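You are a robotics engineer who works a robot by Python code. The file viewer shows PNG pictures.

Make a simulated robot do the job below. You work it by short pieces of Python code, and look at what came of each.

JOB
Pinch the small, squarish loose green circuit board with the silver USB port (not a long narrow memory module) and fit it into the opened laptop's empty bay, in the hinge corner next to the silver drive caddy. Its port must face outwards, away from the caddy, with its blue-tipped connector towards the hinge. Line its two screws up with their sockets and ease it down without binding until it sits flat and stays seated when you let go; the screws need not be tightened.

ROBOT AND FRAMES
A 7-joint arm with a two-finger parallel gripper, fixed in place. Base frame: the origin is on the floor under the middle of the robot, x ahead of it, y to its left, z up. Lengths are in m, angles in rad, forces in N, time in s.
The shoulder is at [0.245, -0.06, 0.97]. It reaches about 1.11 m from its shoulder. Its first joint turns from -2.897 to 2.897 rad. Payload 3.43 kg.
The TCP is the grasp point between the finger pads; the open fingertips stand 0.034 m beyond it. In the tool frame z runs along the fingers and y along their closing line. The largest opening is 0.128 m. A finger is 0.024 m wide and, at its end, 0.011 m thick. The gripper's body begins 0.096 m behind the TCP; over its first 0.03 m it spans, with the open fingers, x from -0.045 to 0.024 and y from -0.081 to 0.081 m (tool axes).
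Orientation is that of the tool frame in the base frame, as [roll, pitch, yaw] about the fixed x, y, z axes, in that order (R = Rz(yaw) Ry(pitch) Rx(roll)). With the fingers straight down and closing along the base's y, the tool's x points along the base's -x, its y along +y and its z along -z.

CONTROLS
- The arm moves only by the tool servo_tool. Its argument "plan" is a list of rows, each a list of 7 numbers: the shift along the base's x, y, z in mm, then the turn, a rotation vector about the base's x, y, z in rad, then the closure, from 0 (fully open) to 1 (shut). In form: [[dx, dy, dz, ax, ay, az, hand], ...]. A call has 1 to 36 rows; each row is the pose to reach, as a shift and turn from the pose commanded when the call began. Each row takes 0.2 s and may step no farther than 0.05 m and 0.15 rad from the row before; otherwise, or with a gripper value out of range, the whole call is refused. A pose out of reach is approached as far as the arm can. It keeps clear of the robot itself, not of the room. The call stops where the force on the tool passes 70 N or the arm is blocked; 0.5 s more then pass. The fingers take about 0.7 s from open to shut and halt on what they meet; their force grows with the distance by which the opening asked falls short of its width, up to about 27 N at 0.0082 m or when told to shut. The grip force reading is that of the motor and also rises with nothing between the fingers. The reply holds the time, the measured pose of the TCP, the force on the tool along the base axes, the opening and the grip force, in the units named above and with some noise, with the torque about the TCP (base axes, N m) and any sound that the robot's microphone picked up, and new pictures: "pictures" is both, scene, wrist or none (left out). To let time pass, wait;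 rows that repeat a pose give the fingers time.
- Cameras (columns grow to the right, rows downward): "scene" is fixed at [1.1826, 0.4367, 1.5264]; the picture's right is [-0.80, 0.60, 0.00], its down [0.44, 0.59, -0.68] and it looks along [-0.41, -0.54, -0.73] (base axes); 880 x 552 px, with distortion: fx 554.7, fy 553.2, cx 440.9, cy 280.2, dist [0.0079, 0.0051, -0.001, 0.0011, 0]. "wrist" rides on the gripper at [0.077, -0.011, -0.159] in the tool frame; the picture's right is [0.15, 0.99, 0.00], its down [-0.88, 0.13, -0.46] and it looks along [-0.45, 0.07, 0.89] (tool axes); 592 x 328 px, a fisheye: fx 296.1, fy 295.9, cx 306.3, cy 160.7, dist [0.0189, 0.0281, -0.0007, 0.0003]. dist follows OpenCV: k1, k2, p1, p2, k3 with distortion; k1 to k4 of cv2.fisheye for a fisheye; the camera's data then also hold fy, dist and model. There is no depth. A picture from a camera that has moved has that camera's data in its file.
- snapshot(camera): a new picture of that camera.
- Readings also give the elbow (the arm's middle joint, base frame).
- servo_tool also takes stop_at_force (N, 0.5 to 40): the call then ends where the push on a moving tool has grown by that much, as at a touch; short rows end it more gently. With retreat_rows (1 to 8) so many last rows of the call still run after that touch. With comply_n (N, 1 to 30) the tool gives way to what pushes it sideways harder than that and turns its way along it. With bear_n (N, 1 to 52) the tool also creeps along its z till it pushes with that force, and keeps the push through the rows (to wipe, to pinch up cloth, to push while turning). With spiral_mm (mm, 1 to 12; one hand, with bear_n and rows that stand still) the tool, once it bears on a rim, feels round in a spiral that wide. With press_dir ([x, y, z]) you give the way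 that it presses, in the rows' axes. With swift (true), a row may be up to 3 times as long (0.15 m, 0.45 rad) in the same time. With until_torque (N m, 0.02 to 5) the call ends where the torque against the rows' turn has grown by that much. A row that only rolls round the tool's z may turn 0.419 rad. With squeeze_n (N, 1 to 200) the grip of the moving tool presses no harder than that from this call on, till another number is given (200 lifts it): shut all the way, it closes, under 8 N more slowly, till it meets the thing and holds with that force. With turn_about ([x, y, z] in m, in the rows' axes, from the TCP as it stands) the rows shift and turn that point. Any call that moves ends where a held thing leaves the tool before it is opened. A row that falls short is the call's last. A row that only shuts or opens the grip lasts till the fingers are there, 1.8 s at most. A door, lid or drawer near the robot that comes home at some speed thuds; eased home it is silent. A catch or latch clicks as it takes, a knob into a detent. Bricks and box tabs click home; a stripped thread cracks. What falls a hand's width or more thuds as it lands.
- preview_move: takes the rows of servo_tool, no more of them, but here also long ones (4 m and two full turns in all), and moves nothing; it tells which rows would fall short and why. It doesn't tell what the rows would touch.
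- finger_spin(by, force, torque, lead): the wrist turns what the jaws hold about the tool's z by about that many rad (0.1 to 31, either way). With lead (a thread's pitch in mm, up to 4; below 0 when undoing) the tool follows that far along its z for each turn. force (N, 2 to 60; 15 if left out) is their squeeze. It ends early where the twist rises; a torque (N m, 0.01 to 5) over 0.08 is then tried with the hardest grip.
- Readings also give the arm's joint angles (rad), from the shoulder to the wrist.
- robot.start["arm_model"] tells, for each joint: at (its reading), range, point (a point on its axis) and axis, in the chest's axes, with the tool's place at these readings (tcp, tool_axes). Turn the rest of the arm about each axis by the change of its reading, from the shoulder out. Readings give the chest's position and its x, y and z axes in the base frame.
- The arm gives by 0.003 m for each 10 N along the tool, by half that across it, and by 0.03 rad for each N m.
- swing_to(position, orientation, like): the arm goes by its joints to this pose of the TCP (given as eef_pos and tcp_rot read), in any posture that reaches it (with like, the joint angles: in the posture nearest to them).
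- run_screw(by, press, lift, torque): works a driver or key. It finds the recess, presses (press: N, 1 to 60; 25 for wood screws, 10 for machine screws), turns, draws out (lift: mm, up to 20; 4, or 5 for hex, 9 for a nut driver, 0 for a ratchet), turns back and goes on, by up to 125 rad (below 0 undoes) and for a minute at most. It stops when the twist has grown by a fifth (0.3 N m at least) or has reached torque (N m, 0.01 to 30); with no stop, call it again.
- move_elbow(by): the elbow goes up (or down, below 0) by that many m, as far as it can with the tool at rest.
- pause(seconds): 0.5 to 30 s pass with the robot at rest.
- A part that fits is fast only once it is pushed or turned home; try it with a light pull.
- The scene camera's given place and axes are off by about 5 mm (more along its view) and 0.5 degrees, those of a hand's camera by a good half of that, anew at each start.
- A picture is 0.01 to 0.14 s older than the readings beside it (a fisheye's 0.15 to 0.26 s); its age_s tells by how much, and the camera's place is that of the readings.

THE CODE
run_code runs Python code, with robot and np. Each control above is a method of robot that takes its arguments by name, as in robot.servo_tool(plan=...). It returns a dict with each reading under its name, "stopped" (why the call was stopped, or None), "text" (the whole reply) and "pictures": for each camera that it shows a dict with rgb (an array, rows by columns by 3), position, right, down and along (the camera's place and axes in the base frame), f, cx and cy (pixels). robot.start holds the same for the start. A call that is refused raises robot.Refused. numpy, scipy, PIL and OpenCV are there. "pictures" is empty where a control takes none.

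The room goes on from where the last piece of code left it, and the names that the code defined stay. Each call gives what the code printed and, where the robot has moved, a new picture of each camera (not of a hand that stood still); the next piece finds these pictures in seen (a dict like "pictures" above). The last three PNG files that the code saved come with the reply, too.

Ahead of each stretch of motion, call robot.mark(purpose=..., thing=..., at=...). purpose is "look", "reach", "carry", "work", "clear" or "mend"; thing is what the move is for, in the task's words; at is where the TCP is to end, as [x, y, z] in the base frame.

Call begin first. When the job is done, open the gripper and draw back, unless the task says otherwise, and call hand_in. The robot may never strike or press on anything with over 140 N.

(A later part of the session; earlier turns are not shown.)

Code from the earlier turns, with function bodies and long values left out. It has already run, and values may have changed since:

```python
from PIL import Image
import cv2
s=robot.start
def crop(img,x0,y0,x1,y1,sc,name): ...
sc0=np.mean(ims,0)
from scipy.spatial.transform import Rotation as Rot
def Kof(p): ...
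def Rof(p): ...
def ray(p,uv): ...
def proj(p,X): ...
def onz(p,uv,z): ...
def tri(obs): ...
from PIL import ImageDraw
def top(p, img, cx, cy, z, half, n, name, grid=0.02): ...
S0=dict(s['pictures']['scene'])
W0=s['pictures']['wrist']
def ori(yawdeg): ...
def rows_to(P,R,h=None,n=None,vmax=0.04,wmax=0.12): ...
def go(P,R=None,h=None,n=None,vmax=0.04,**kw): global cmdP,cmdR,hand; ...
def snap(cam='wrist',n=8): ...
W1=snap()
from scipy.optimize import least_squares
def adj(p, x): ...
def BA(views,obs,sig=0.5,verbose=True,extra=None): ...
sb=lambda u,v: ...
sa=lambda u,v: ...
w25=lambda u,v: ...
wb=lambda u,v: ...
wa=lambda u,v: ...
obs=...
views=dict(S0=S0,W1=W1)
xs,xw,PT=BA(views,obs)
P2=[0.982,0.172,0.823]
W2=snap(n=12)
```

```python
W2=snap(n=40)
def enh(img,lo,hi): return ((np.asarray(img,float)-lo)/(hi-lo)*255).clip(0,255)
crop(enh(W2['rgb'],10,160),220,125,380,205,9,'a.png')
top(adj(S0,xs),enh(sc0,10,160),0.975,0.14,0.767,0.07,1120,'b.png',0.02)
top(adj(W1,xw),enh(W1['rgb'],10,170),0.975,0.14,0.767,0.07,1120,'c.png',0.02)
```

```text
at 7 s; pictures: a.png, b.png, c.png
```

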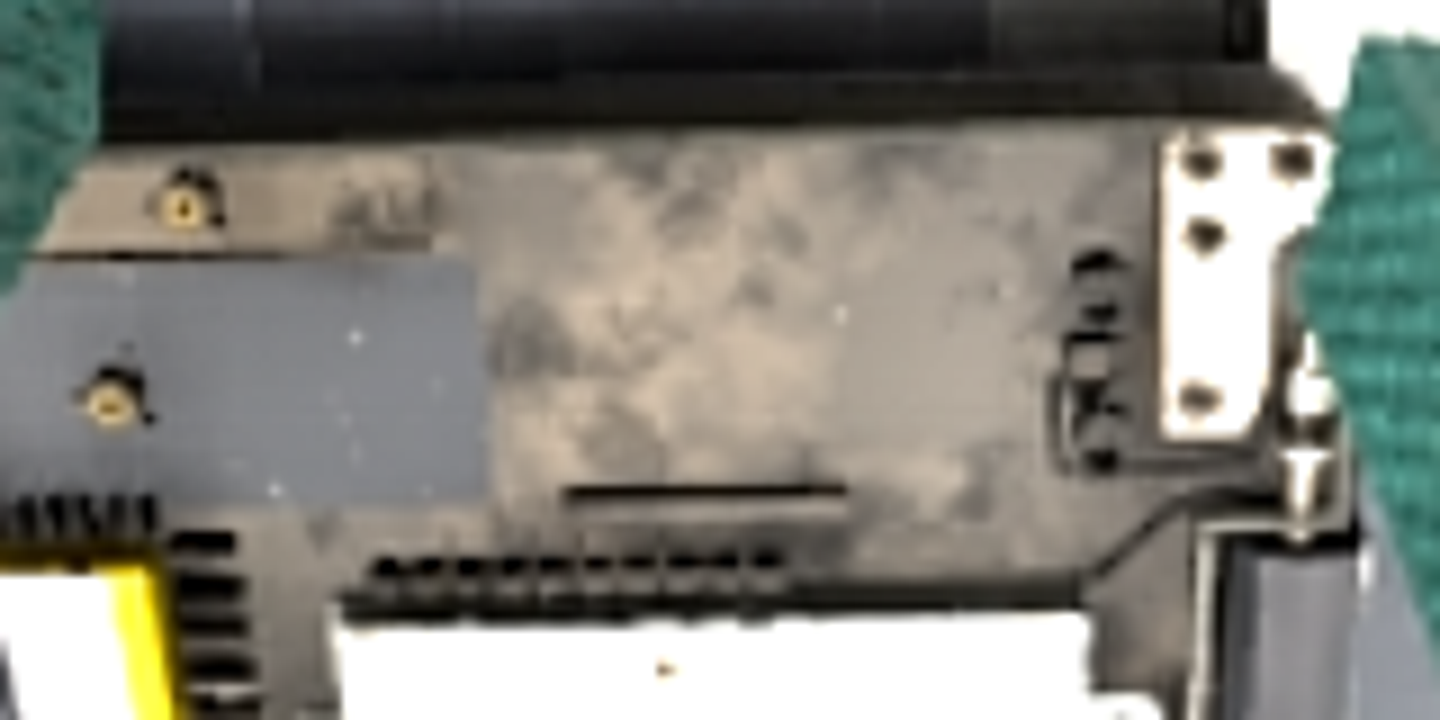

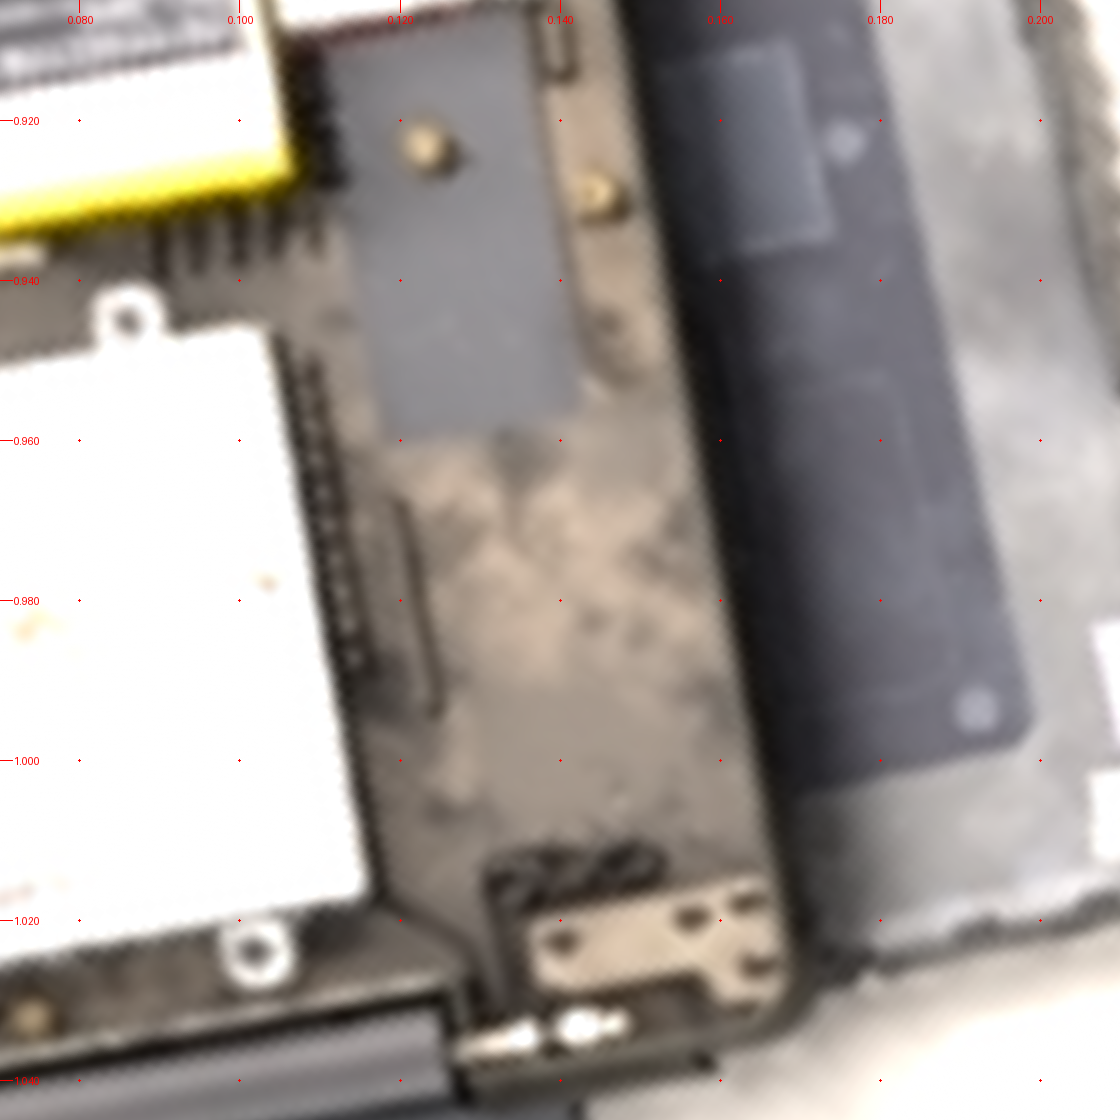

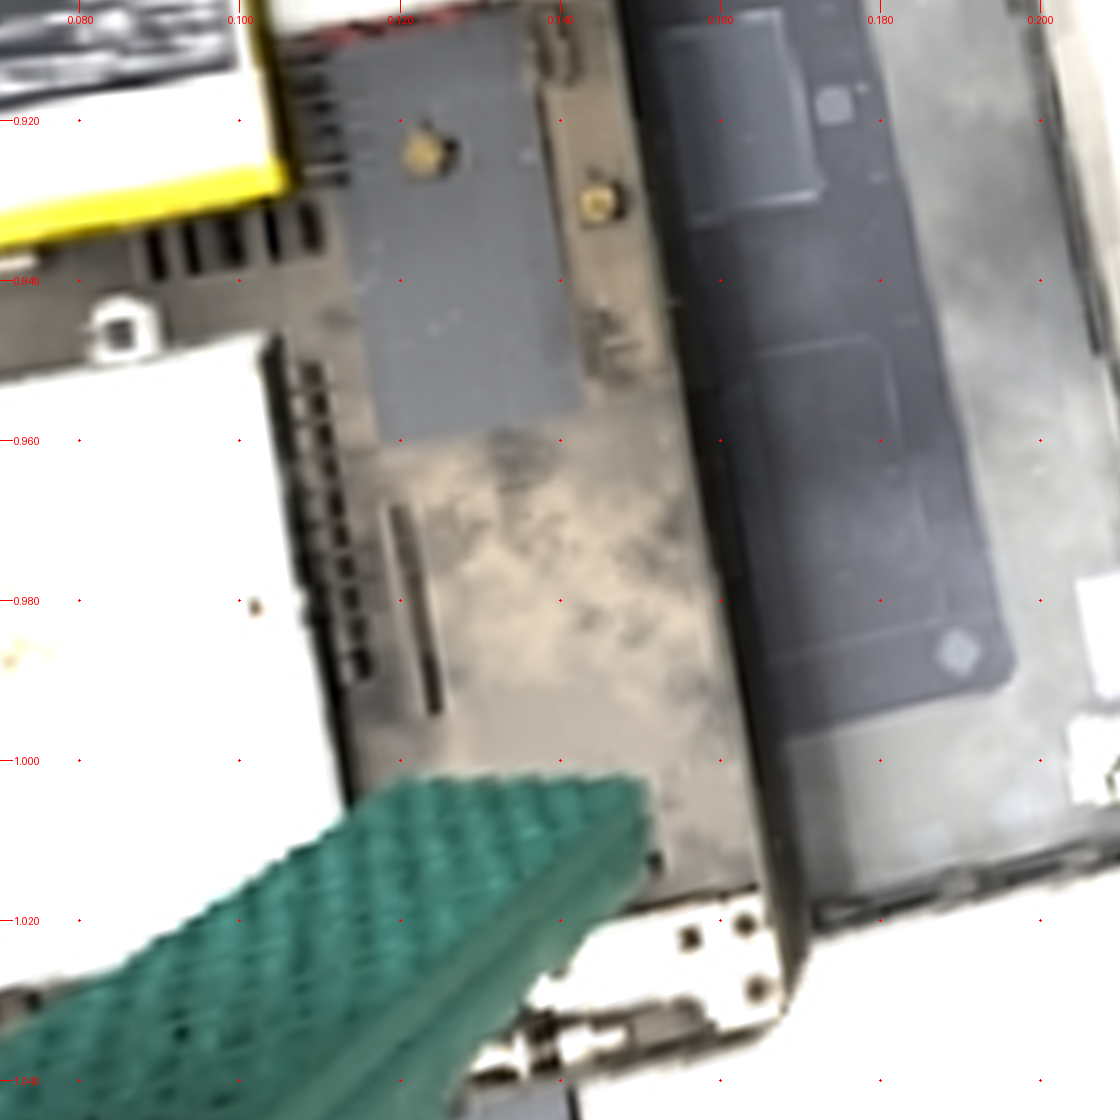

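```python
def side(ims,name):
    Image.fromarray(np.concatenate(ims,1)).save(name)
V={'S0':adj(S0,xs),'W1':adj(W1,xw),'W2':adj(W2,xw)}
side([top(v,v['rgb'],0.985,0.232,0.752,0.035,630,None) for v in V.values()],'a.png')
g=lambda im:(np.asarray(im,float)/255).clip(0,1)**0.5*400-40
crop(g(W2['rgb']).clip(0,255),220,115,380,205,9,'b.png')
crop(g(sc0).clip(0,255),385,415,485,515,11,'c.png')
for i in range(3):
    q=robot.snapshot(camera='wrist'); print(q['text'], q['pictures']['wrist']['position'], q['pictures']['wrist']['along'],q['pictures']['wrist']['age_s'])
print(W1['position'],W1['along'],W2['position'],W2['along'])
```

```text
taken [0.9684 0.2523 0.9826] [ 0.0675 -0.4536 -0.8887] 0.186
taken [0.9684 0.2523 0.9826] [ 0.0675 -0.4536 -0.8887] 0.186
taken [0.9684 0.2523 0.9826] [ 0.0675 -0.4536 -0.8887] 0.186
[0.9261 0.2378 1.0245] [ 0.0705 -0.4544 -0.888 ] [0.9684 0.2523 0.9826] [ 0.0675 -0.4536 -0.8887]
at 7 s; pictures: a.png, b.png, c.png
```

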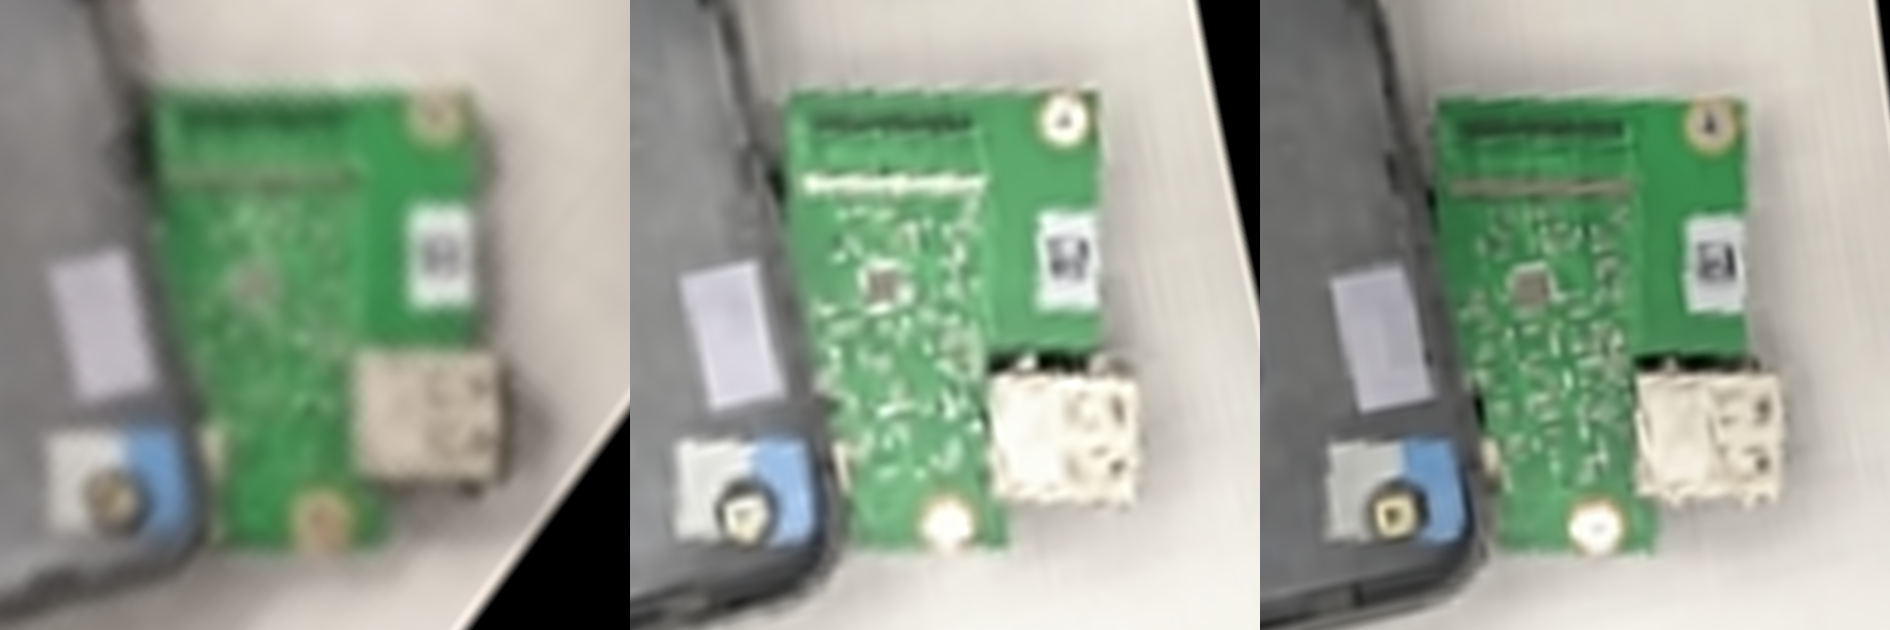

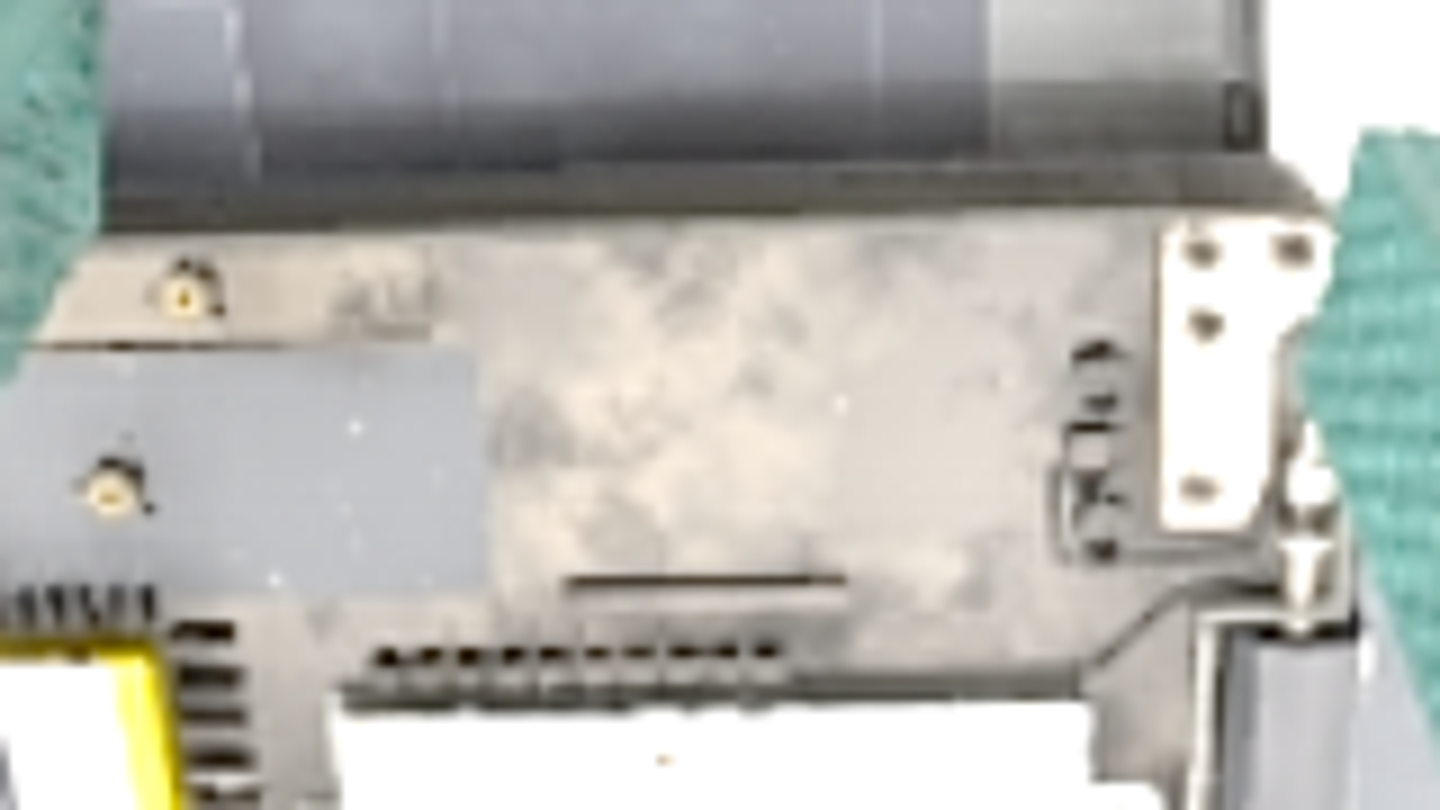

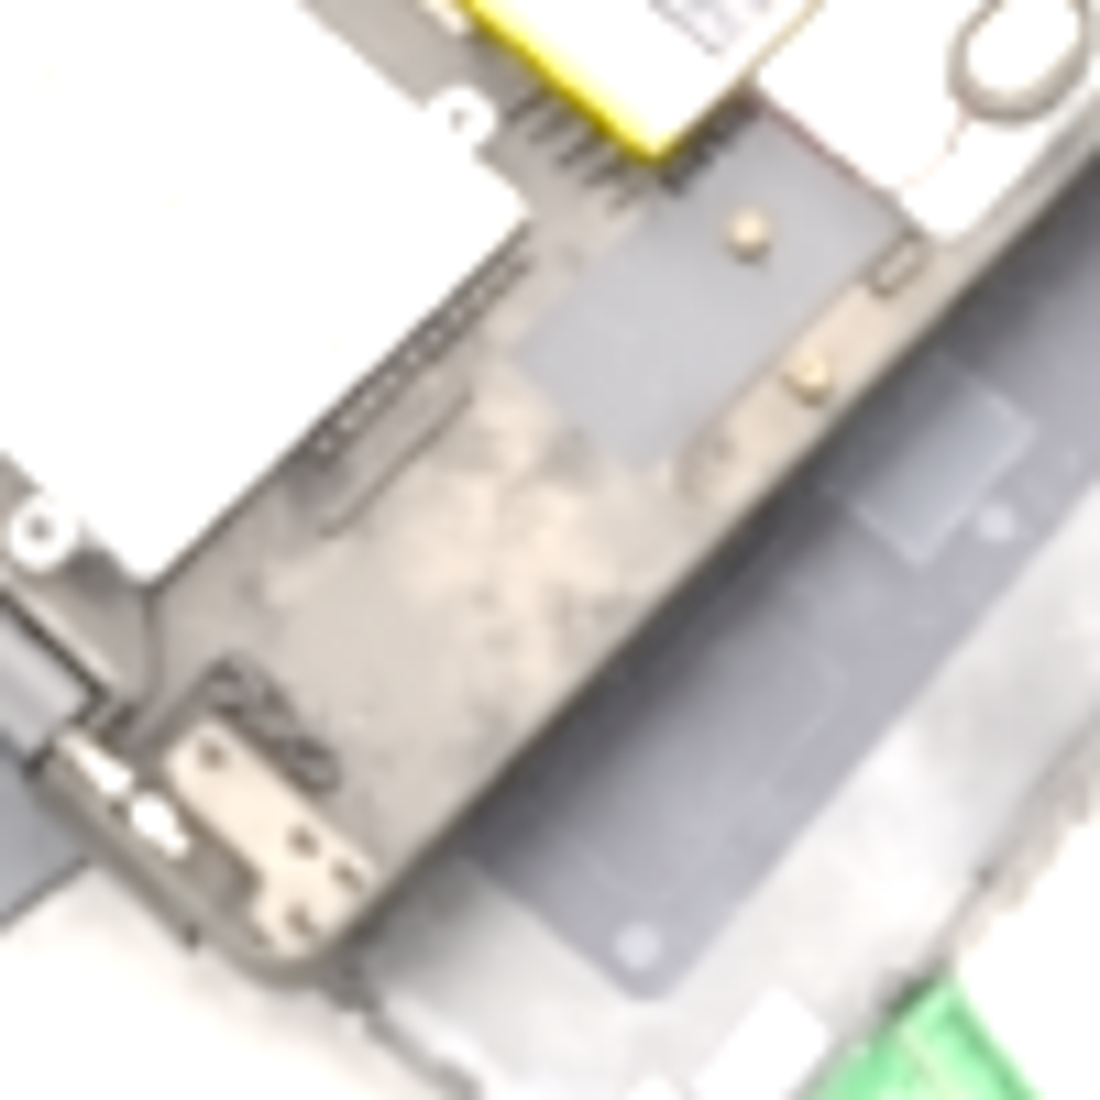

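```python
def gray(im): return np.asarray(im,np.float32).mean(2)
for i in range(3):
    r=robot.pause(seconds=0.5); q=snap(n=4)
    print(r['eef_pos'],r['tcp_rot'],r['force'],r['joint angles'],q['position'],q['along'],cv2.phaseCorrelate(gray(W2['rgb'])[10:138,240:368].copy(),gray(q['rgb'])[10:138,240:368].copy()))
```

```text
[0.981, 0.1728, 0.825] [3.14, 0.005, 1.576] [0.2, -1.3, -0.3] [-0.236, 0.897, 0.257, 1.122, 0.454, 1.082, 1.552] [0.9681 0.252  0.9829] [ 0.0691 -0.4531 -0.8888] ((-0.15196281037385972, 0.37543969894701235), 0.984903582604602)
[0.981, 0.1729, 0.825] [3.14, 0.005, 1.576] [-0.3, -0.5, 0.4] [-0.236, 0.897, 0.257, 1.122, 0.454, 1.082, 1.552] [0.9686 0.251  0.9825] [ 0.0693 -0.4531 -0.8888] ((-0.2957740776186881, 0.3510236628626373), 0.9933769499184564)
[0.981, 0.1728, 0.825] [3.14, 0.005, 1.576] [-0.1, -0.3, 0.6] [-0.236, 0.897, 0.257, 1.122, 0.454, 1.082, 1.552] [0.9686 0.251  0.9825] [ 0.0693 -0.4531 -0.8888] ((-0.28618481221803904, 0.30498115913485435), 1.003774307668209)
at 9 s; pictures: scene, wrist
```

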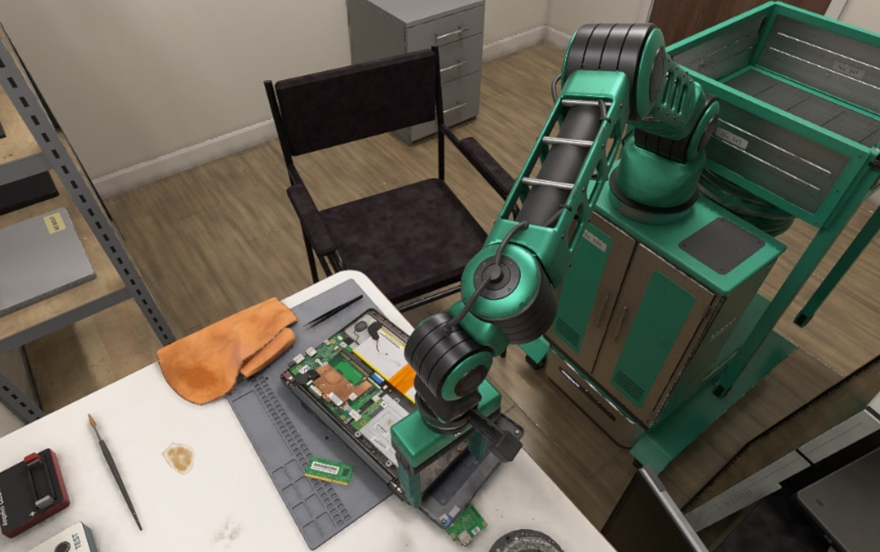

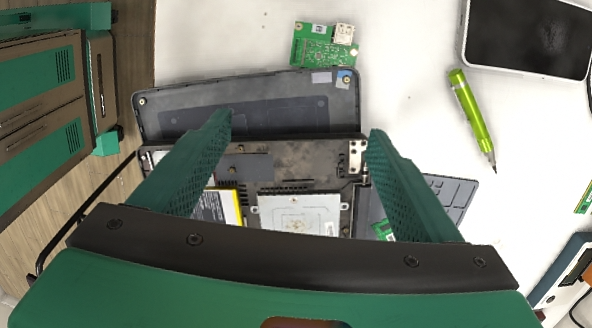

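```python
W2b=snap(n=30)
samples=[(W0,s['eef_pos'],s['tcp_rot']),(W1,[0.9379,0.1583,0.8662],[3.14,0.002,1.576]),(W2,[0.981,0.173,0.8246],[-3.139,0.005,1.576]),(W2b,[0.981,0.17283,0.825],[3.14,0.005,1.576])]
def intool(p,P,e):
    Rt=Rot.from_euler('xyz',e).as_matrix(); return (p['position']-np.array(P))@Rt, Rof(p)@Rt
for p,P,e in samples:
    a,b=intool(p,P,e); print(a,Rot.from_matrix(b).as_rotvec())
CT=np.mean([intool(*z)[0] for z in samples],0); CR=Rot.from_matrix([intool(*z)[1] for z in samples]).mean().as_matrix()
def fromtcp(p,P,e):
    Rt=Rot.from_euler('xyz',e).as_matrix(); q=dict(p); q['position']=np.array(P)+Rt@CT; q['right'],q['down'],q['along']=CR@Rt.T; q['P']=np.array(P); q['e']=e; return q
views=dict(S0=S0,W1=fromtcp(*samples[1]),W2=fromtcp(*samples[3]))
V={k:adj(v,xs if k[0]=='S' else xw) for k,v in views.items()}
side([top(v,v['rgb'],0.985,0.232,0.752,0.035,630,None) for v in V.values()],'a.png')
def patch(p,X,half,res=0.00025):
    n=int(round(2*half/res)); t=(np.arange(n)+.5)*res-half
    A,B=np.meshgrid(X[0]+t,X[1]+t,indexing='ij')
    uv=proj(p,np.c_[A.ravel(),B.ravel(),np.full(n*n,X[2])]).reshape(n,n,2).astype(np.float32)
    return cv2.remap(np.asarray(p['rgb'],np.float32),uv[...,0],uv[...,1],cv2.INTER_CUBIC)
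def match(pr,pt,X,half=0.004,srch=0.004,bl=(3,3),res=0.00025):
    a=cv2.GaussianBlur(patch(pr,X,half+0.002),(0,0),bl[0])[8:-8,8:-8]; b=cv2.GaussianBlur(patch(pt,X,half+srch),(0,0),bl[1])
    m=cv2.matchTemplate(b,np.ascontiguousarray(a),cv2.TM_CCOEFF_NORMED); i,j=np.unravel_index(m.argmax(),m.shape)
    if not(0<i<m.shape[0]-1 and 0<j<m.shape[1]-1): return None,0,None
    di=0.5*(m[i-1,j]-m[i+1,j])/(m[i-1,j]-2*m[i,j]+m[i+1,j]); dj=0.5*(m[i,j-1]-m[i,j+1])/(m[i,j-1]-2*m[i,j]+m[i,j+1])
    d=np.array([(i+di)*res-srch,(j+dj)*res-srch,0])
    return proj(pt,np.array(X)+d)[0],m[i,j],d
feat={k:(v,0.003) for k,v in PT.items() if k not in('mat','ear2','ear3')}
feat.update(label=([0.979,0.246,0.752],0.005),chip=([0.982,0.226,0.752],0.005),bar=([0.968,0.236,0.752],0.005),port=([0.9985,0.248,0.755],0.005),blue=([1.001,0.211,0.754],0.003),
 clab=([0.987,0.209,0.753],0.009),cdot=([0.99,0.188,0.753],0.005),floor1=([0.98,0.147,0.767],0.008),floor2=([0.96,0.135,0.767],0.008),floor3=([0.95,0.145,0.767],0.005),rib=([0.969,0.12,0.768],0.004),rib2=([0.993,0.124,0.768],0.004),coil=([1.013,0.144,0.768],0.004),ear4=([1.025,0.103,0.771],0.004),h4=([1.023,0.141,0.7716],0.003))
obs2={}
for n,(X,h) in feat.items():
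    o={'W2':proj(V['W2'],X)[0]}; tx=''
    for k,bl in(('S0',(4.5,1)),('W1',(3,2.5))):
        uv,sc_,d=match(V['W2'],V[k],X,h,0.004,bl); tx+=' %s %.2f %s'%(k,sc_,None if d is None else np.round(d[:2]*1000,1))
        if sc_>0.7:o[k]=uv
    print(n,tx)
    if len(o)>1: obs2[n]=o
```

```text
[ 0.0778 -0.0102 -0.1582] [ 0.3911  0.3352 -1.3949]
[ 0.0792 -0.0111 -0.1585] [ 0.3914  0.3386 -1.3939]
[ 0.0786 -0.0126 -0.1584] [ 0.3892  0.3348 -1.3946]
[ 0.0774 -0.0117 -0.1579] [ 0.3873  0.3357 -1.3952]
sock1  S0 0.66 [-1.5 -0.2] W1 0.84 [-2.1 -0.9]
sock2  S0 0.65 [-2.8 -0.4] W1 0.00 None
holeA  S0 0.98 [-2.  -1.1] W1 0.78 [ 3.  -0.9]
holeB  S0 0.89 [-3.3 -1.3] W1 1.00 [-1.8 -1.2]
cs1  S0 0.81 [-1.2 -0.1] W1 0.90 [-2.2 -1.5]
cs2  S0 0.99 [-2.2 -1.5] W1 0.95 [-2.3 -1.4]
spot1  S0 0.99 [-1.8 -0.5] W1 0.99 [-2.3 -1.3]
spot2  S0 0.98 [-2. -1.] W1 0.99 [-2.2 -1.4]
spot3  S0 0.90 [-1.5 -0.4] W1 0.93 [-1.8 -1.3]
caddy  S0 0.94 [-1.5 -0.7] W1 0.98 [-2.1 -1.6]
h1  S0 0.93 [-1.5 -1.2] W1 0.98 [-1.9 -1.5]
h2  S0 0.00 None W1 0.97 [-1.7 -1.6]
h3  S0 0.95 [-1.3 -1.2] W1 0.99 [-1.9 -1.3]
ear1  S0 0.89 [-1.9 -1. ] W1 0.97 [-1.9 -1.3]
label  S0 0.96 [-2.3 -1.4] W1 0.99 [-2.  -1.4]
chip  S0 0.76 [-2.1 -1. ] W1 0.79 [-2.2 -1. ]
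bar  S0 0.90 [-2.2 -0.9] W1 0.81 [-1.7 -1.6]
port  S0 0.73 [-3.  -1.2] W1 0.83 [-1.7 -1.3]
blue  S0 0.99 [-1.8 -1. ] W1 0.99 [-2.1 -1.6]
clab  S0 0.98 [-2.4 -0.9] W1 0.99 [-1.9 -1.3]
cdot  S0 0.99 [-1.3 -0.8] W1 0.99 [-2.  -1.5]
floor1  S0 0.96 [-1.5 -1. ] W1 0.94 [-2.1 -1.7]
floor2  S0 0.98 [-1.6 -1.4] W1 0.97 [-2.2 -1.6]
floor3  S0 0.87 [-2.1 -0.9] W1 0.83 [-2.  -0.8]
rib  S0 0.95 [-1.5 -1.3] W1 0.89 [-1.4 -1.3]
rib2  S0 0.78 [-0.7 -1. ] W1 0.95 [-1.8 -1.7]
coil  S0 0.94 [-1.5 -0.4] W1 0.00 None
ear4  S0 0.90 [-2.1 -1.4] W1 0.00 None
h4  S0 0.96 [-1.4 -0.9] W1 0.59 [ 3.4 -0.3]
at 9 s; pictures: a.png
```

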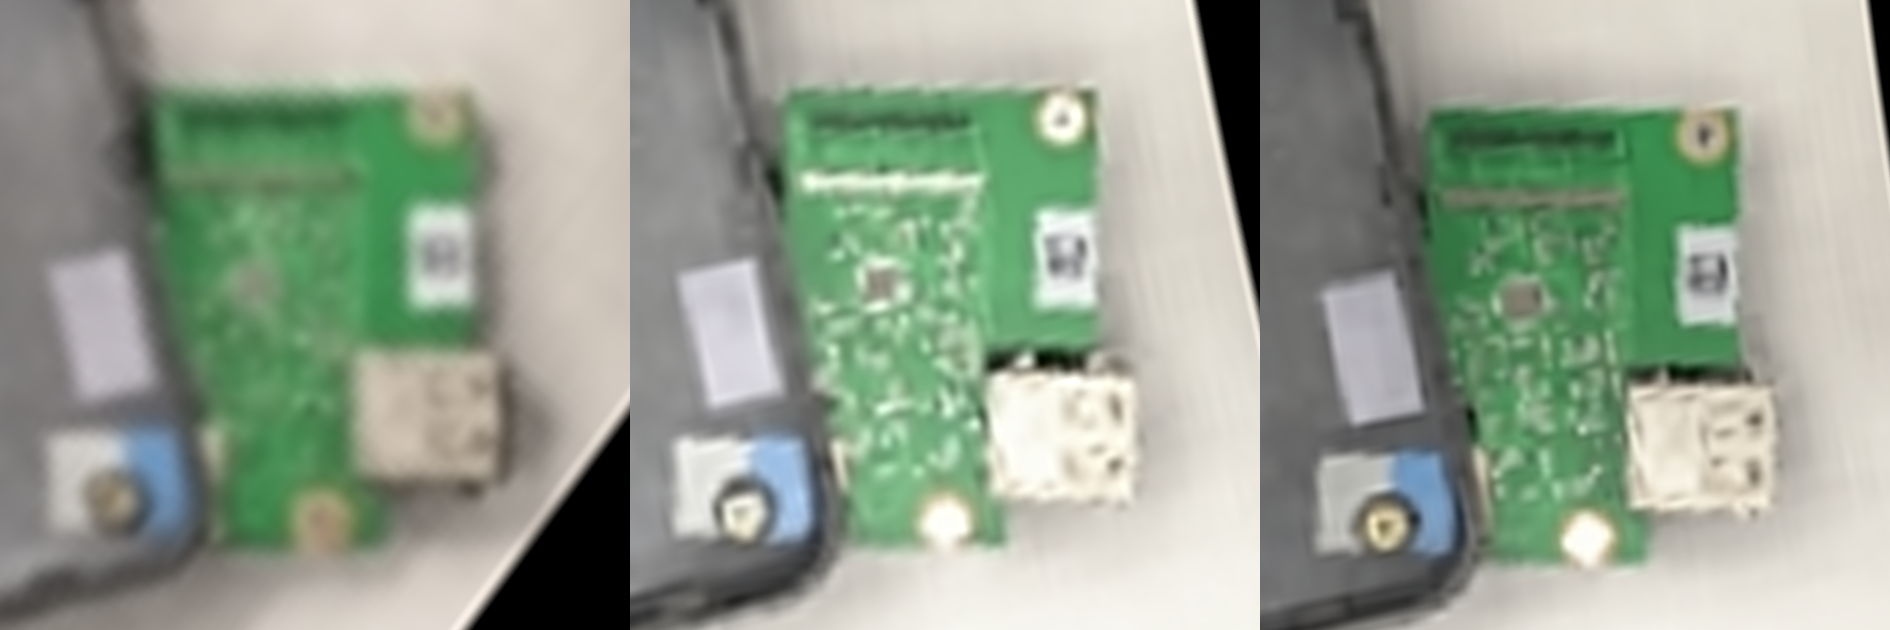

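```python
def settle(t=0.5,n=16):
    r=robot.pause(seconds=t); q=snap(n=n); samples.append((q,r['eef_pos'],r['tcp_rot']))
    print('settled',r['eef_pos'],r['tcp_rot'],r['force'],r['torque'],r['opening'],intool(*samples[-1])[0])
    return fromtcp(*samples[-1])
P3=[0.991,0.207,0.811]
robot.mark(purpose='reach',thing='small green circuit board',at=P3)
r=go(P3,ori(-90),0.25,pictures='none')
W3=settle()
side([top(adj(W3,xw),W3['rgb'],0.985,0.232,0.752,0.035,840,None),top(adj(W3,xw),enh(W3['rgb'],0,190),0.98,0.14,0.767,0.06,840,None)],'a.png')
crop(W3['rgb'],220,50,380,230,6,'b.png')
```

```text
time: 9.9
eef_pos: [0.9889, 0.2082, 0.8117]
tcp_rot: [-3.141, 0.005, 1.576]
force: [-0.2, 0.6, 0.3]
torque: [-0.04, 0.01, 0.0]
opening: 0.097
grasp_force: 0.1
joint angles: [-0.295, 0.958, 0.236, 1.026, 0.471, 1.114, 1.566]
elbow: [0.6202, 0.0618, 1.1957]
joints allow a turn about the tool's z of: [2.269, -6.109]
chest position: [0.258, 0.0001, 0.9657]
chest axes: [[0.9999, -0.0002, -0.0139], [0.0002, 1.0, 0.0], [0.0139, 0.0, 0.9999]]
settled [0.9889, 0.208, 0.8119] [3.14, 0.005, 1.576] [0.2, 0.4, 0.2] [0.0, 0.0, -0.01] 0.097 [ 0.0778 -0.0129 -0.1581]
at 10 s; pictures: scene, wrist, a.png, b.png
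```

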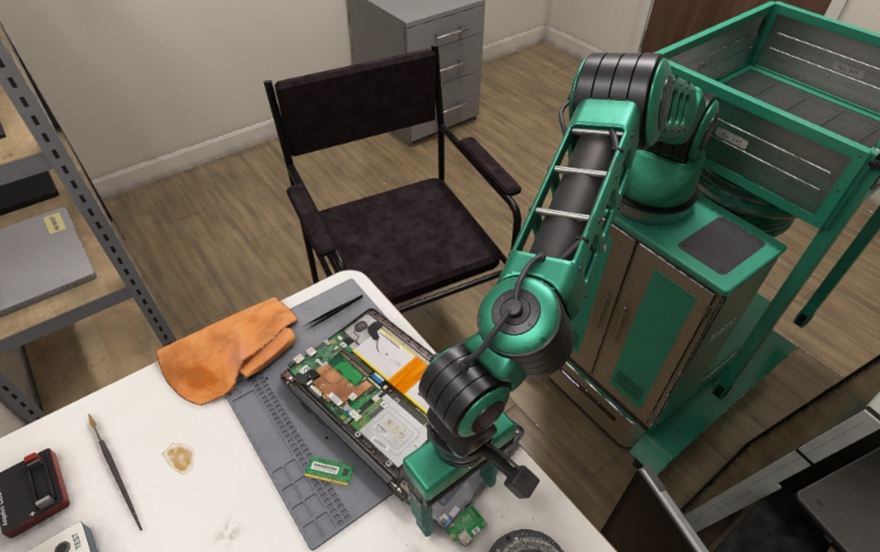

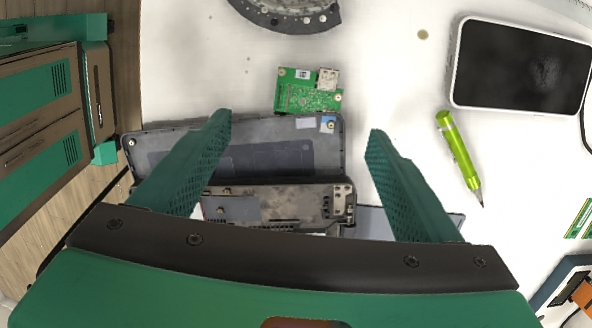

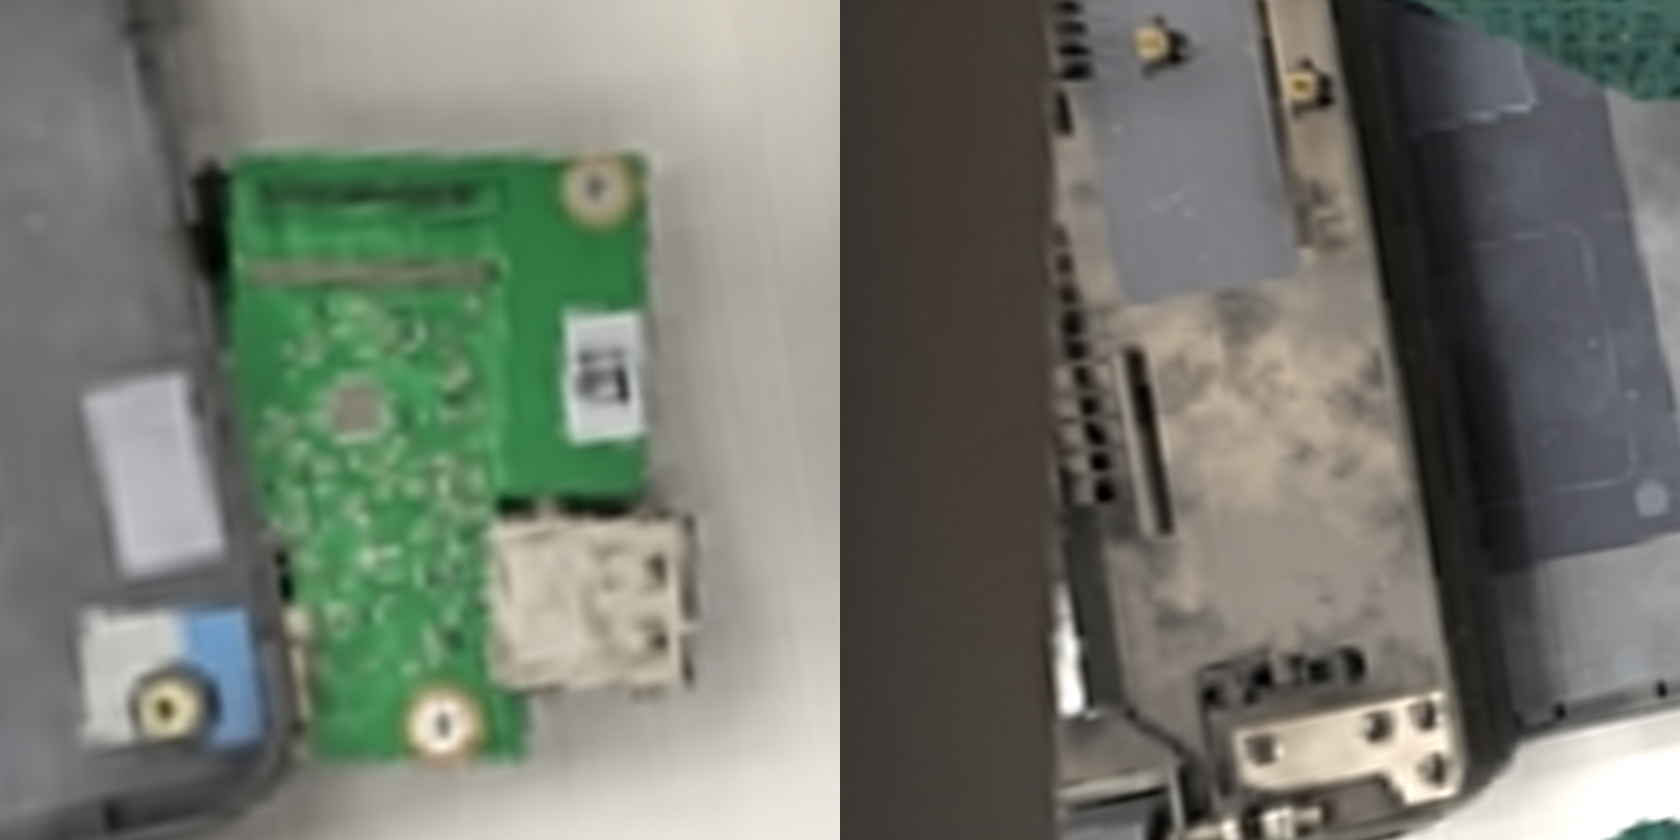

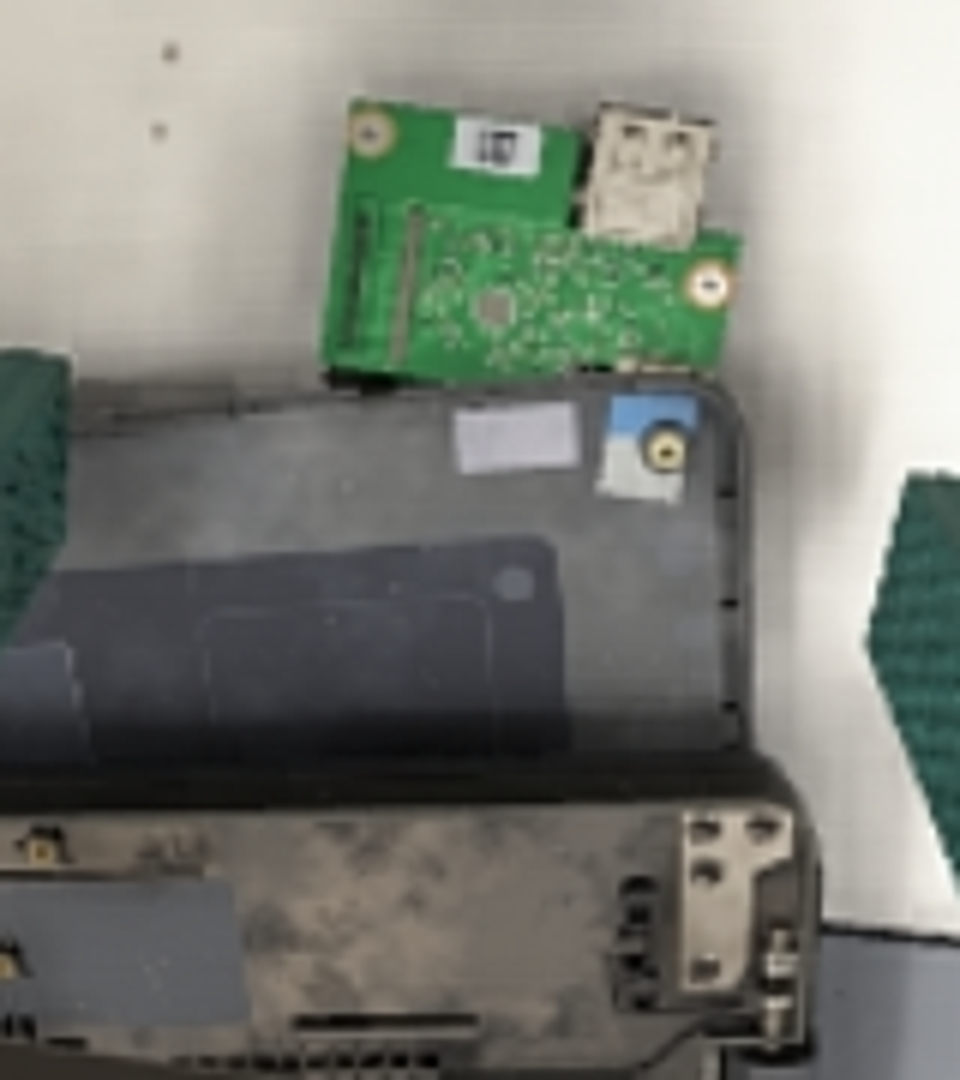

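```python
def BA2(views,obs,X0,sig=0.3,loose=('W1',),verbose=True,extra=None):
    names=list(obs); wk=[k for k in views if k[0]=='W']; m=12+6*len(wk)
    def mk(x): return {k:(adj(v,x[:6]) if k[0]=='S' else adj(v,x[6:12]+x[12+6*wk.index(k):18+6*wk.index(k)])) for k,v in views.items()}
    def f(x):
        V=mk(x); X=x[m:].reshape(-1,3)
        r=[x[:3]/np.array([.005,.005,.008]),x[3:6]/0.008,x[6:9]/0.002,x[9:12]/0.004]
        for i,k in enumerate(wk): r.append(x[12+6*i:18+6*i]/np.array([.0005]*3+[.0012]*3)/(2 if k in loose else 1))
        for k in V:
            idx=[i for i,n in enumerate(names) if k in obs[n]]
            if idx: r.append(((proj(V[k],X[idx])-np.array([obs[names[i]][k] for i in idx]))/sig).ravel())
        if extra: r.append(extra(dict(zip(names,X)),x))
        return np.concatenate(r)
    o=least_squares(f,np.r_[np.zeros(m),np.ravel([X0[n] for n in names])],x_scale=0.001,loss='soft_l1',f_scale=1.5)
    sd=np.sqrt(np.diag(np.linalg.inv(o.jac.T@o.jac))); x=o.x; X=x[m:].reshape(-1,3); V=mk(x)
    if verbose:
        print(x[:m].reshape(-1,6),'cost',o.cost,'sd',sd[m:m+3])
        for i,n in enumerate(names): print(n,X[i],{k:np.round(proj(V[k],X[i])[0]-obs[n][k],1).tolist() for k in obs[n]})
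    return V,dict(zip(names,X)),x
views['W3']=W3
def collect(V,feat,ref='W2',thr=0.8,srch=0.004):
    ob={}
    for n,(X,h) in feat.items():
        o={ref:proj(V[ref],X)[0]}
        for k in V:
            if k==ref: continue
            bl={'S0':(4.5,1),'W1':(3,2.5)}.get(k,(2.5,2.5))
            uv,sc_,d=match(V[ref],V[k],X,h,srch,bl)
            if sc_>thr:o[k]=uv
        if len(o)>1: ob[n]=o
    return ob
V={k:adj(v,xs if k[0]=='S' else xw) for k,v in views.items()}
ob=collect(V,feat); ob['holeA'].pop('W1',None)
V,PT2,xx=BA2(views,ob,{k:v[0] for k,v in feat.items()},verbose=False)
feat2={k:(PT2.get(k,v[0]),v[1]) for k,v in feat.items()}
feat2.update(pen1=(onz(V['W2'],(456,72),0.757)[0],0.008),pen2=(onz(V['W2'],(494,168),0.753)[0],0.008))
ob=collect(V,feat2,srch=0.003)
V,PT2,xx=BA2(views,ob,{k:v[0] for k,v in feat2.items()})
```

```text
[[-0.0001 -0.0043 -0.0058  0.0127 -0.0016 -0.0034]
 [ 0.0001 -0.0005  0.0005  0.0004  0.0009  0.002 ]
 [ 0.0016 -0.0003 -0.0002  0.0011  0.0004  0.0001]
 [ 0.     -0.      0.0003 -0.0001  0.0004  0.0004]
 [-0.0003  0.0001 -0.0002 -0.0001 -0.0004 -0.0003]] cost 17.38884686197879 sd [0.0023 0.0028 0.0035]
sock1 [0.9231 0.1227 0.767 ] {'W2': [-0.1, -0.3], 'W1': [-0.0, 0.1], 'W3': [0.1, 0.1]}
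sock2 [0.93   0.1451 0.7675] {'W2': [-0.1, -0.2], 'S0': [-0.3, 0.1], 'W3': [-0.0, 0.2]}
holeA [0.9625 0.2444 0.748 ] {'W2': [-0.2, 0.0], 'S0': [0.2, 0.0], 'W3': [0.2, 0.1]}
holeB [1.0079 0.2317 0.75  ] {'W2': [-0.1, -0.0], 'S0': [-0.1, 0.1], 'W1': [0.1, -0.1], 'W3': [-0.1, 0.1]}
cs1 [1.0068 0.2086 0.7496] {'W2': [0.0, 0.0], 'W1': [0.1, 0.0], 'W3': [-0.1, -0.1]}
cs2 [0.8338 0.169  0.7516] {'W2': [0.0, 0.1], 'S0': [0.0, -0.1], 'W1': [0.0, -0.0], 'W3': [-0.1, -0.0]}
spot1 [0.9357 0.2508 0.7437] {'W2': [0.0, 0.0], 'S0': [0.0, -0.1], 'W1': [0.0, 0.1], 'W3': [-0.0, -0.1]}
spot2 [0.935  0.2403 0.744 ] {'W2': [0.0, 0.0], 'S0': [0.1, 0.1], 'W1': [0.0, 0.0], 'W3': [-0.0, 0.0]}
spot3 [1.0642 0.2031 0.7437] {'W2': [0.1, -0.1], 'S0': [-0.1, -0.1], 'W1': [-0.1, 0.0]}
caddy [0.979  0.1029 0.7705] {'W2': [-0.0, -0.1], 'S0': [-0.1, -0.3], 'W1': [0.1, -0.1]}
h1 [1.0211 0.1554 0.7676] {'W2': [0.0, 0.0], 'S0': [0.1, 0.1], 'W1': [-0.0, 0.0], 'W3': [-0.0, 0.0]}
h2 [1.0195 0.1623 0.7681] {'W2': [0.2, 0.1], 'S0': [0.1, 0.1], 'W1': [-0.1, -0.0], 'W3': [-0.0, -0.0]}
h3 [1.0273 0.1637 0.7678] {'W2': [-0.0, 0.0], 'S0': [0.2, 0.1], 'W1': [-0.1, 0.2], 'W3': [0.1, -0.0]}
ear1 [0.9456 0.0847 0.7678] {'W2': [-0.0, -0.0], 'S0': [0.0, -0.0], 'W1': [0.0, 0.0]}
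label [0.9786 0.2449 0.7488] {'W2': [-0.0, 0.1], 'S0': [0.1, 0.1], 'W1': [0.1, -0.0], 'W3': [-0.1, -0.0]}
chip [0.9818 0.225  0.7501] {'W2': [0.1, 0.0], 'W3': [-0.1, -0.0]}
bar [0.9676 0.2349 0.7483] {'W2': [0.0, 0.1], 'S0': [-0.2, -0.1], 'W1': [-0.2, -0.4], 'W3': [0.1, 0.1]}
port [0.9983 0.247  0.753 ] {'W2': [0.0, 0.1], 'W1': [0.0, -0.0], 'W3': [-0.1, -0.1]}
blue [1.0009 0.2093 0.7497] {'W2': [-0.1, 0.1], 'S0': [-0.0, -0.0], 'W1': [0.1, -0.1], 'W3': [0.0, -0.0]}
clab [0.9865 0.2077 0.7501] {'W2': [-0.1, -0.0], 'S0': [-0.1, 0.0], 'W1': [0.0, -0.1], 'W3': [0.0, 0.0]}
cdot [0.99   0.1858 0.7477] {'W2': [0.0, -0.0], 'S0': [0.0, -0.1], 'W1': [-0.0, 0.0], 'W3': [0.0, -0.0]}
floor1 [0.9798 0.1441 0.7627] {'W2': [0.0, 0.1], 'S0': [-0.1, -0.1], 'W1': [0.1, -0.1], 'W3': [-0.1, -0.1]}
floor2 [0.9593 0.1318 0.7626] {'W2': [-0.0, 0.1], 'S0': [0.0, 0.0], 'W1': [0.1, 0.0], 'W3': [-0.1, -0.1]}
floor3 [0.9491 0.1435 0.7639] {'W2': [-0.1, -0.4], 'S0': [-0.1, 0.1], 'W1': [0.0, 0.2], 'W3': [-0.0, 0.1]}
rib [0.9688 0.1176 0.7649] {'W2': [0.2, -0.1], 'S0': [0.2, 0.1], 'W1': [-0.4, 0.0], 'W3': [0.2, 0.2]}
rib2 [0.9931 0.121  0.7644] {'W2': [0.1, 0.1], 'W1': [0.0, -0.0], 'W3': [-0.1, -0.1]}
coil [1.0134 0.1419 0.7646] {'W2': [0.2, -0.1], 'S0': [-0.1, -0.3], 'W3': [-0.1, -0.0]}
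ear4 [1.0251 0.1001 0.7681] {'W2': [-0.1, 0.1], 'S0': [0.0, 0.3]}
h4 [1.0234 0.1383 0.7681] {'W2': [-0.0, 0.1], 'S0': [0.1, -0.2], 'W3': [0.1, -0.2]}
pen1 [1.0979 0.2357 0.7534] {'W2': [-0.0, -0.1], 'W1': [-0.1, 0.0], 'W3': [0.1, 0.1]}
pen2 [1.1792 0.1537 0.7502] {'W2': [0.0, 0.1], 'W1': [-0.1, -0.1], 'W3': [0.1, 0.0]}
at 10 s; pictures: none, as the robot has not moved
```

```python
from scipy.ndimage import map_coordinates, gaussian_filter1d
def samp(p,X,fn=lambda a:a.mean(2)):
    sh=X.shape[:-1]; uv=proj(p,X.reshape(-1,3))
    return map_coordinates(fn(np.asarray(p['rgb'],float)),[uv[:,1],uv[:,0]],order=3).reshape(sh)
def edge(p,a,b,z,w=0.0025,fn=lambda a:a.mean(2),sign=0,N=40):
    a=np.array(a);b=np.array(b); d=(b-a)/np.linalg.norm(b-a); nrm=np.array([-d[1],d[0]])
    t=np.linspace(0,1,N); o=np.linspace(-w,w,101)
    XY=a+(b-a)*t[:,None,None]+nrm*o[None,:,None]
    I=samp(p,np.dstack([XY,np.full(XY.shape[:2],z)]),fn); G=gaussian_filter1d(I,6,axis=1,order=1)
    if sign==0: m=G.mean(0); sign=np.sign(m[np.abs(m).argmax()])
    e=o[(G*sign).argmax(1)]; L=np.linalg.norm(b-a)
    r=least_squares(lambda x:(x[0]+x[1]*(t-.5)*L-e)*1000,[0,0],loss='soft_l1',f_scale=0.15,x_scale=[1e-3,1e-2])
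    return np.round((a+b)/2+nrm*r.x[0],4),round(np.degrees(np.arctan2(d[1],d[0])+r.x[1]),2),round(float(np.median(np.abs(r.fun))),2)
gr=lambda a:a[...,1]-(a[...,0]+a[...,2])/2
rd=lambda a:a[...,0]
for k in V:
    print(k,'lap side',edge(V[k],(0.93,0.1505),(1.012,0.165),0.764),'caddy side',edge(V[k],(0.952,0.1045),(0.998,0.1125),0.7705,sign=-1))
    print('   board -x',edge(V[k],(0.960,0.217),(0.960,0.240),0.7487,fn=rd,w=0.002),'+x',edge(V[k],(1.011,0.222),(1.011,0.238),0.7487,fn=gr,w=0.0015),'+y',edge(V[k],(0.961,0.249),(0.988,0.249),0.7487,fn=gr,w=0.0015))
print('S0 long',edge(V['S0'],(0.86,0.138),(1.012,0.165),0.764,w=0.004),edge(V['S0'],(0.964,-0.10),(0.928,0.10),0.769,w=0.005,fn=lambda a:a[...,0]),edge(V['S0'],(1.034,0.036),(1.019,0.115),0.7705,w=0.004))
def topr(p,c,z,ang,half,n,img=None):
    a=np.radians(ang); U=np.array([np.cos(a),np.sin(a)]); W=np.array([-np.sin(a),np.cos(a)])
    t=(np.arange(n)+.5)/n*2*half-half
    XY=np.array(c)[:2]+t[:,None,None]*U+t[None,:,None]*W
    uv=proj(p,np.c_[XY.reshape(-1,2),np.full(n*n,z)]).reshape(n,n,2).astype(np.float32)
    return cv2.remap(np.asarray(p['rgb'] if img is None else img,np.float32),uv[...,0],uv[...,1],cv2.INTER_CUBIC).clip(0,255)
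def grid(o,half,step=0.01):
    im=Image.fromarray(np.asarray(o).clip(0,255).astype(np.uint8)); d=ImageDraw.Draw(im); n=im.size[0]
    gs=np.arange(-int(half/step),int(half/step)+1)*step
    for a in gs:
        r=(a+half)/2/half*n; d.text((2,r-5),'%d'%round(a*1000),fill=(255,0,0)); d.text((r-6,2),'%d'%round(a*1000),fill=(255,0,0))
        for b in gs:
            c=(b+half)/2/half*n; d.ellipse([c-1,r-1,c+1,r+1],fill=(255,0,0))
    return np.array(im)
C0=(0.985,0.141)
ims=[topr(V[k],C0,0.7627,10,0.06,1200) for k in('S0','W2','W3')]
side([grid(enh(np.mean(ims,0),10,160),0.06)],'a.png')
side([grid(np.mean([topr(V[k],(0.985,0.232),0.7487,0,0.04,960) for k in('W2','W3')],0),0.04)],'b.png')
side([grid(topr(V['S0'],(0.97,0.06),0.768,10,0.13,1040),0.13,0.02)],'c.png')
```

```text
S0 lap side (array([0.971 , 0.1577]), np.float64(10.41), 0.08) caddy side (array([0.9749, 0.109 ]), np.float64(10.35), 0.04)
   board -x (array([0.9615, 0.2285]), np.float64(89.94), 0.02) +x (array([1.012, 0.23 ]), np.float64(90.54), 0.11) +y (array([0.9745, 0.25  ]), np.float64(-0.05), 0.17)
W1 lap side (array([0.9711, 0.1574]), np.float64(10.35), 0.22) caddy side (array([0.975 , 0.1086]), np.float64(9.57), 0.11)
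   board -x (array([0.9613, 0.2285]), np.float64(89.86), 0.12) +x (array([1.0121, 0.23  ]), np.float64(89.97), 0.04) +y (array([0.9745, 0.2497]), np.float64(1.13), 0.34)
W2 lap side (array([0.9711, 0.1571]), np.float64(10.08), 0.21) caddy side (array([0.975 , 0.1087]), np.float64(10.51), 0.19)
   board -x (array([0.9615, 0.2285]), np.float64(89.91), 0.08) +x (array([1.0122, 0.23  ]), np.float64(89.72), 0.03) +y (array([0.9745, 0.2496]), np.float64(0.82), 0.35)
W3 lap side (array([0.9712, 0.1567]), np.float64(10.23), 0.2) caddy side (array([0.9748, 0.1095]), np.float64(13.47), 0.72)
   board -x (array([0.9615, 0.2285]), np.float64(90.0), 0.04) +x (array([1.0122, 0.23  ]), np.float64(89.75), 0.03) +y (array([0.9745, 0.2497]), np.float64(0.95), 0.26)
S0 long (array([0.936 , 0.1514]), np.float64(10.32), 0.08) (array([0.9483, 0.0004]), np.float64(100.11), 0.18) (array([1.0274, 0.0757]), np.float64(100.19), 0.11)
at 10 s; pictures: a.png, b.png, c.png
```

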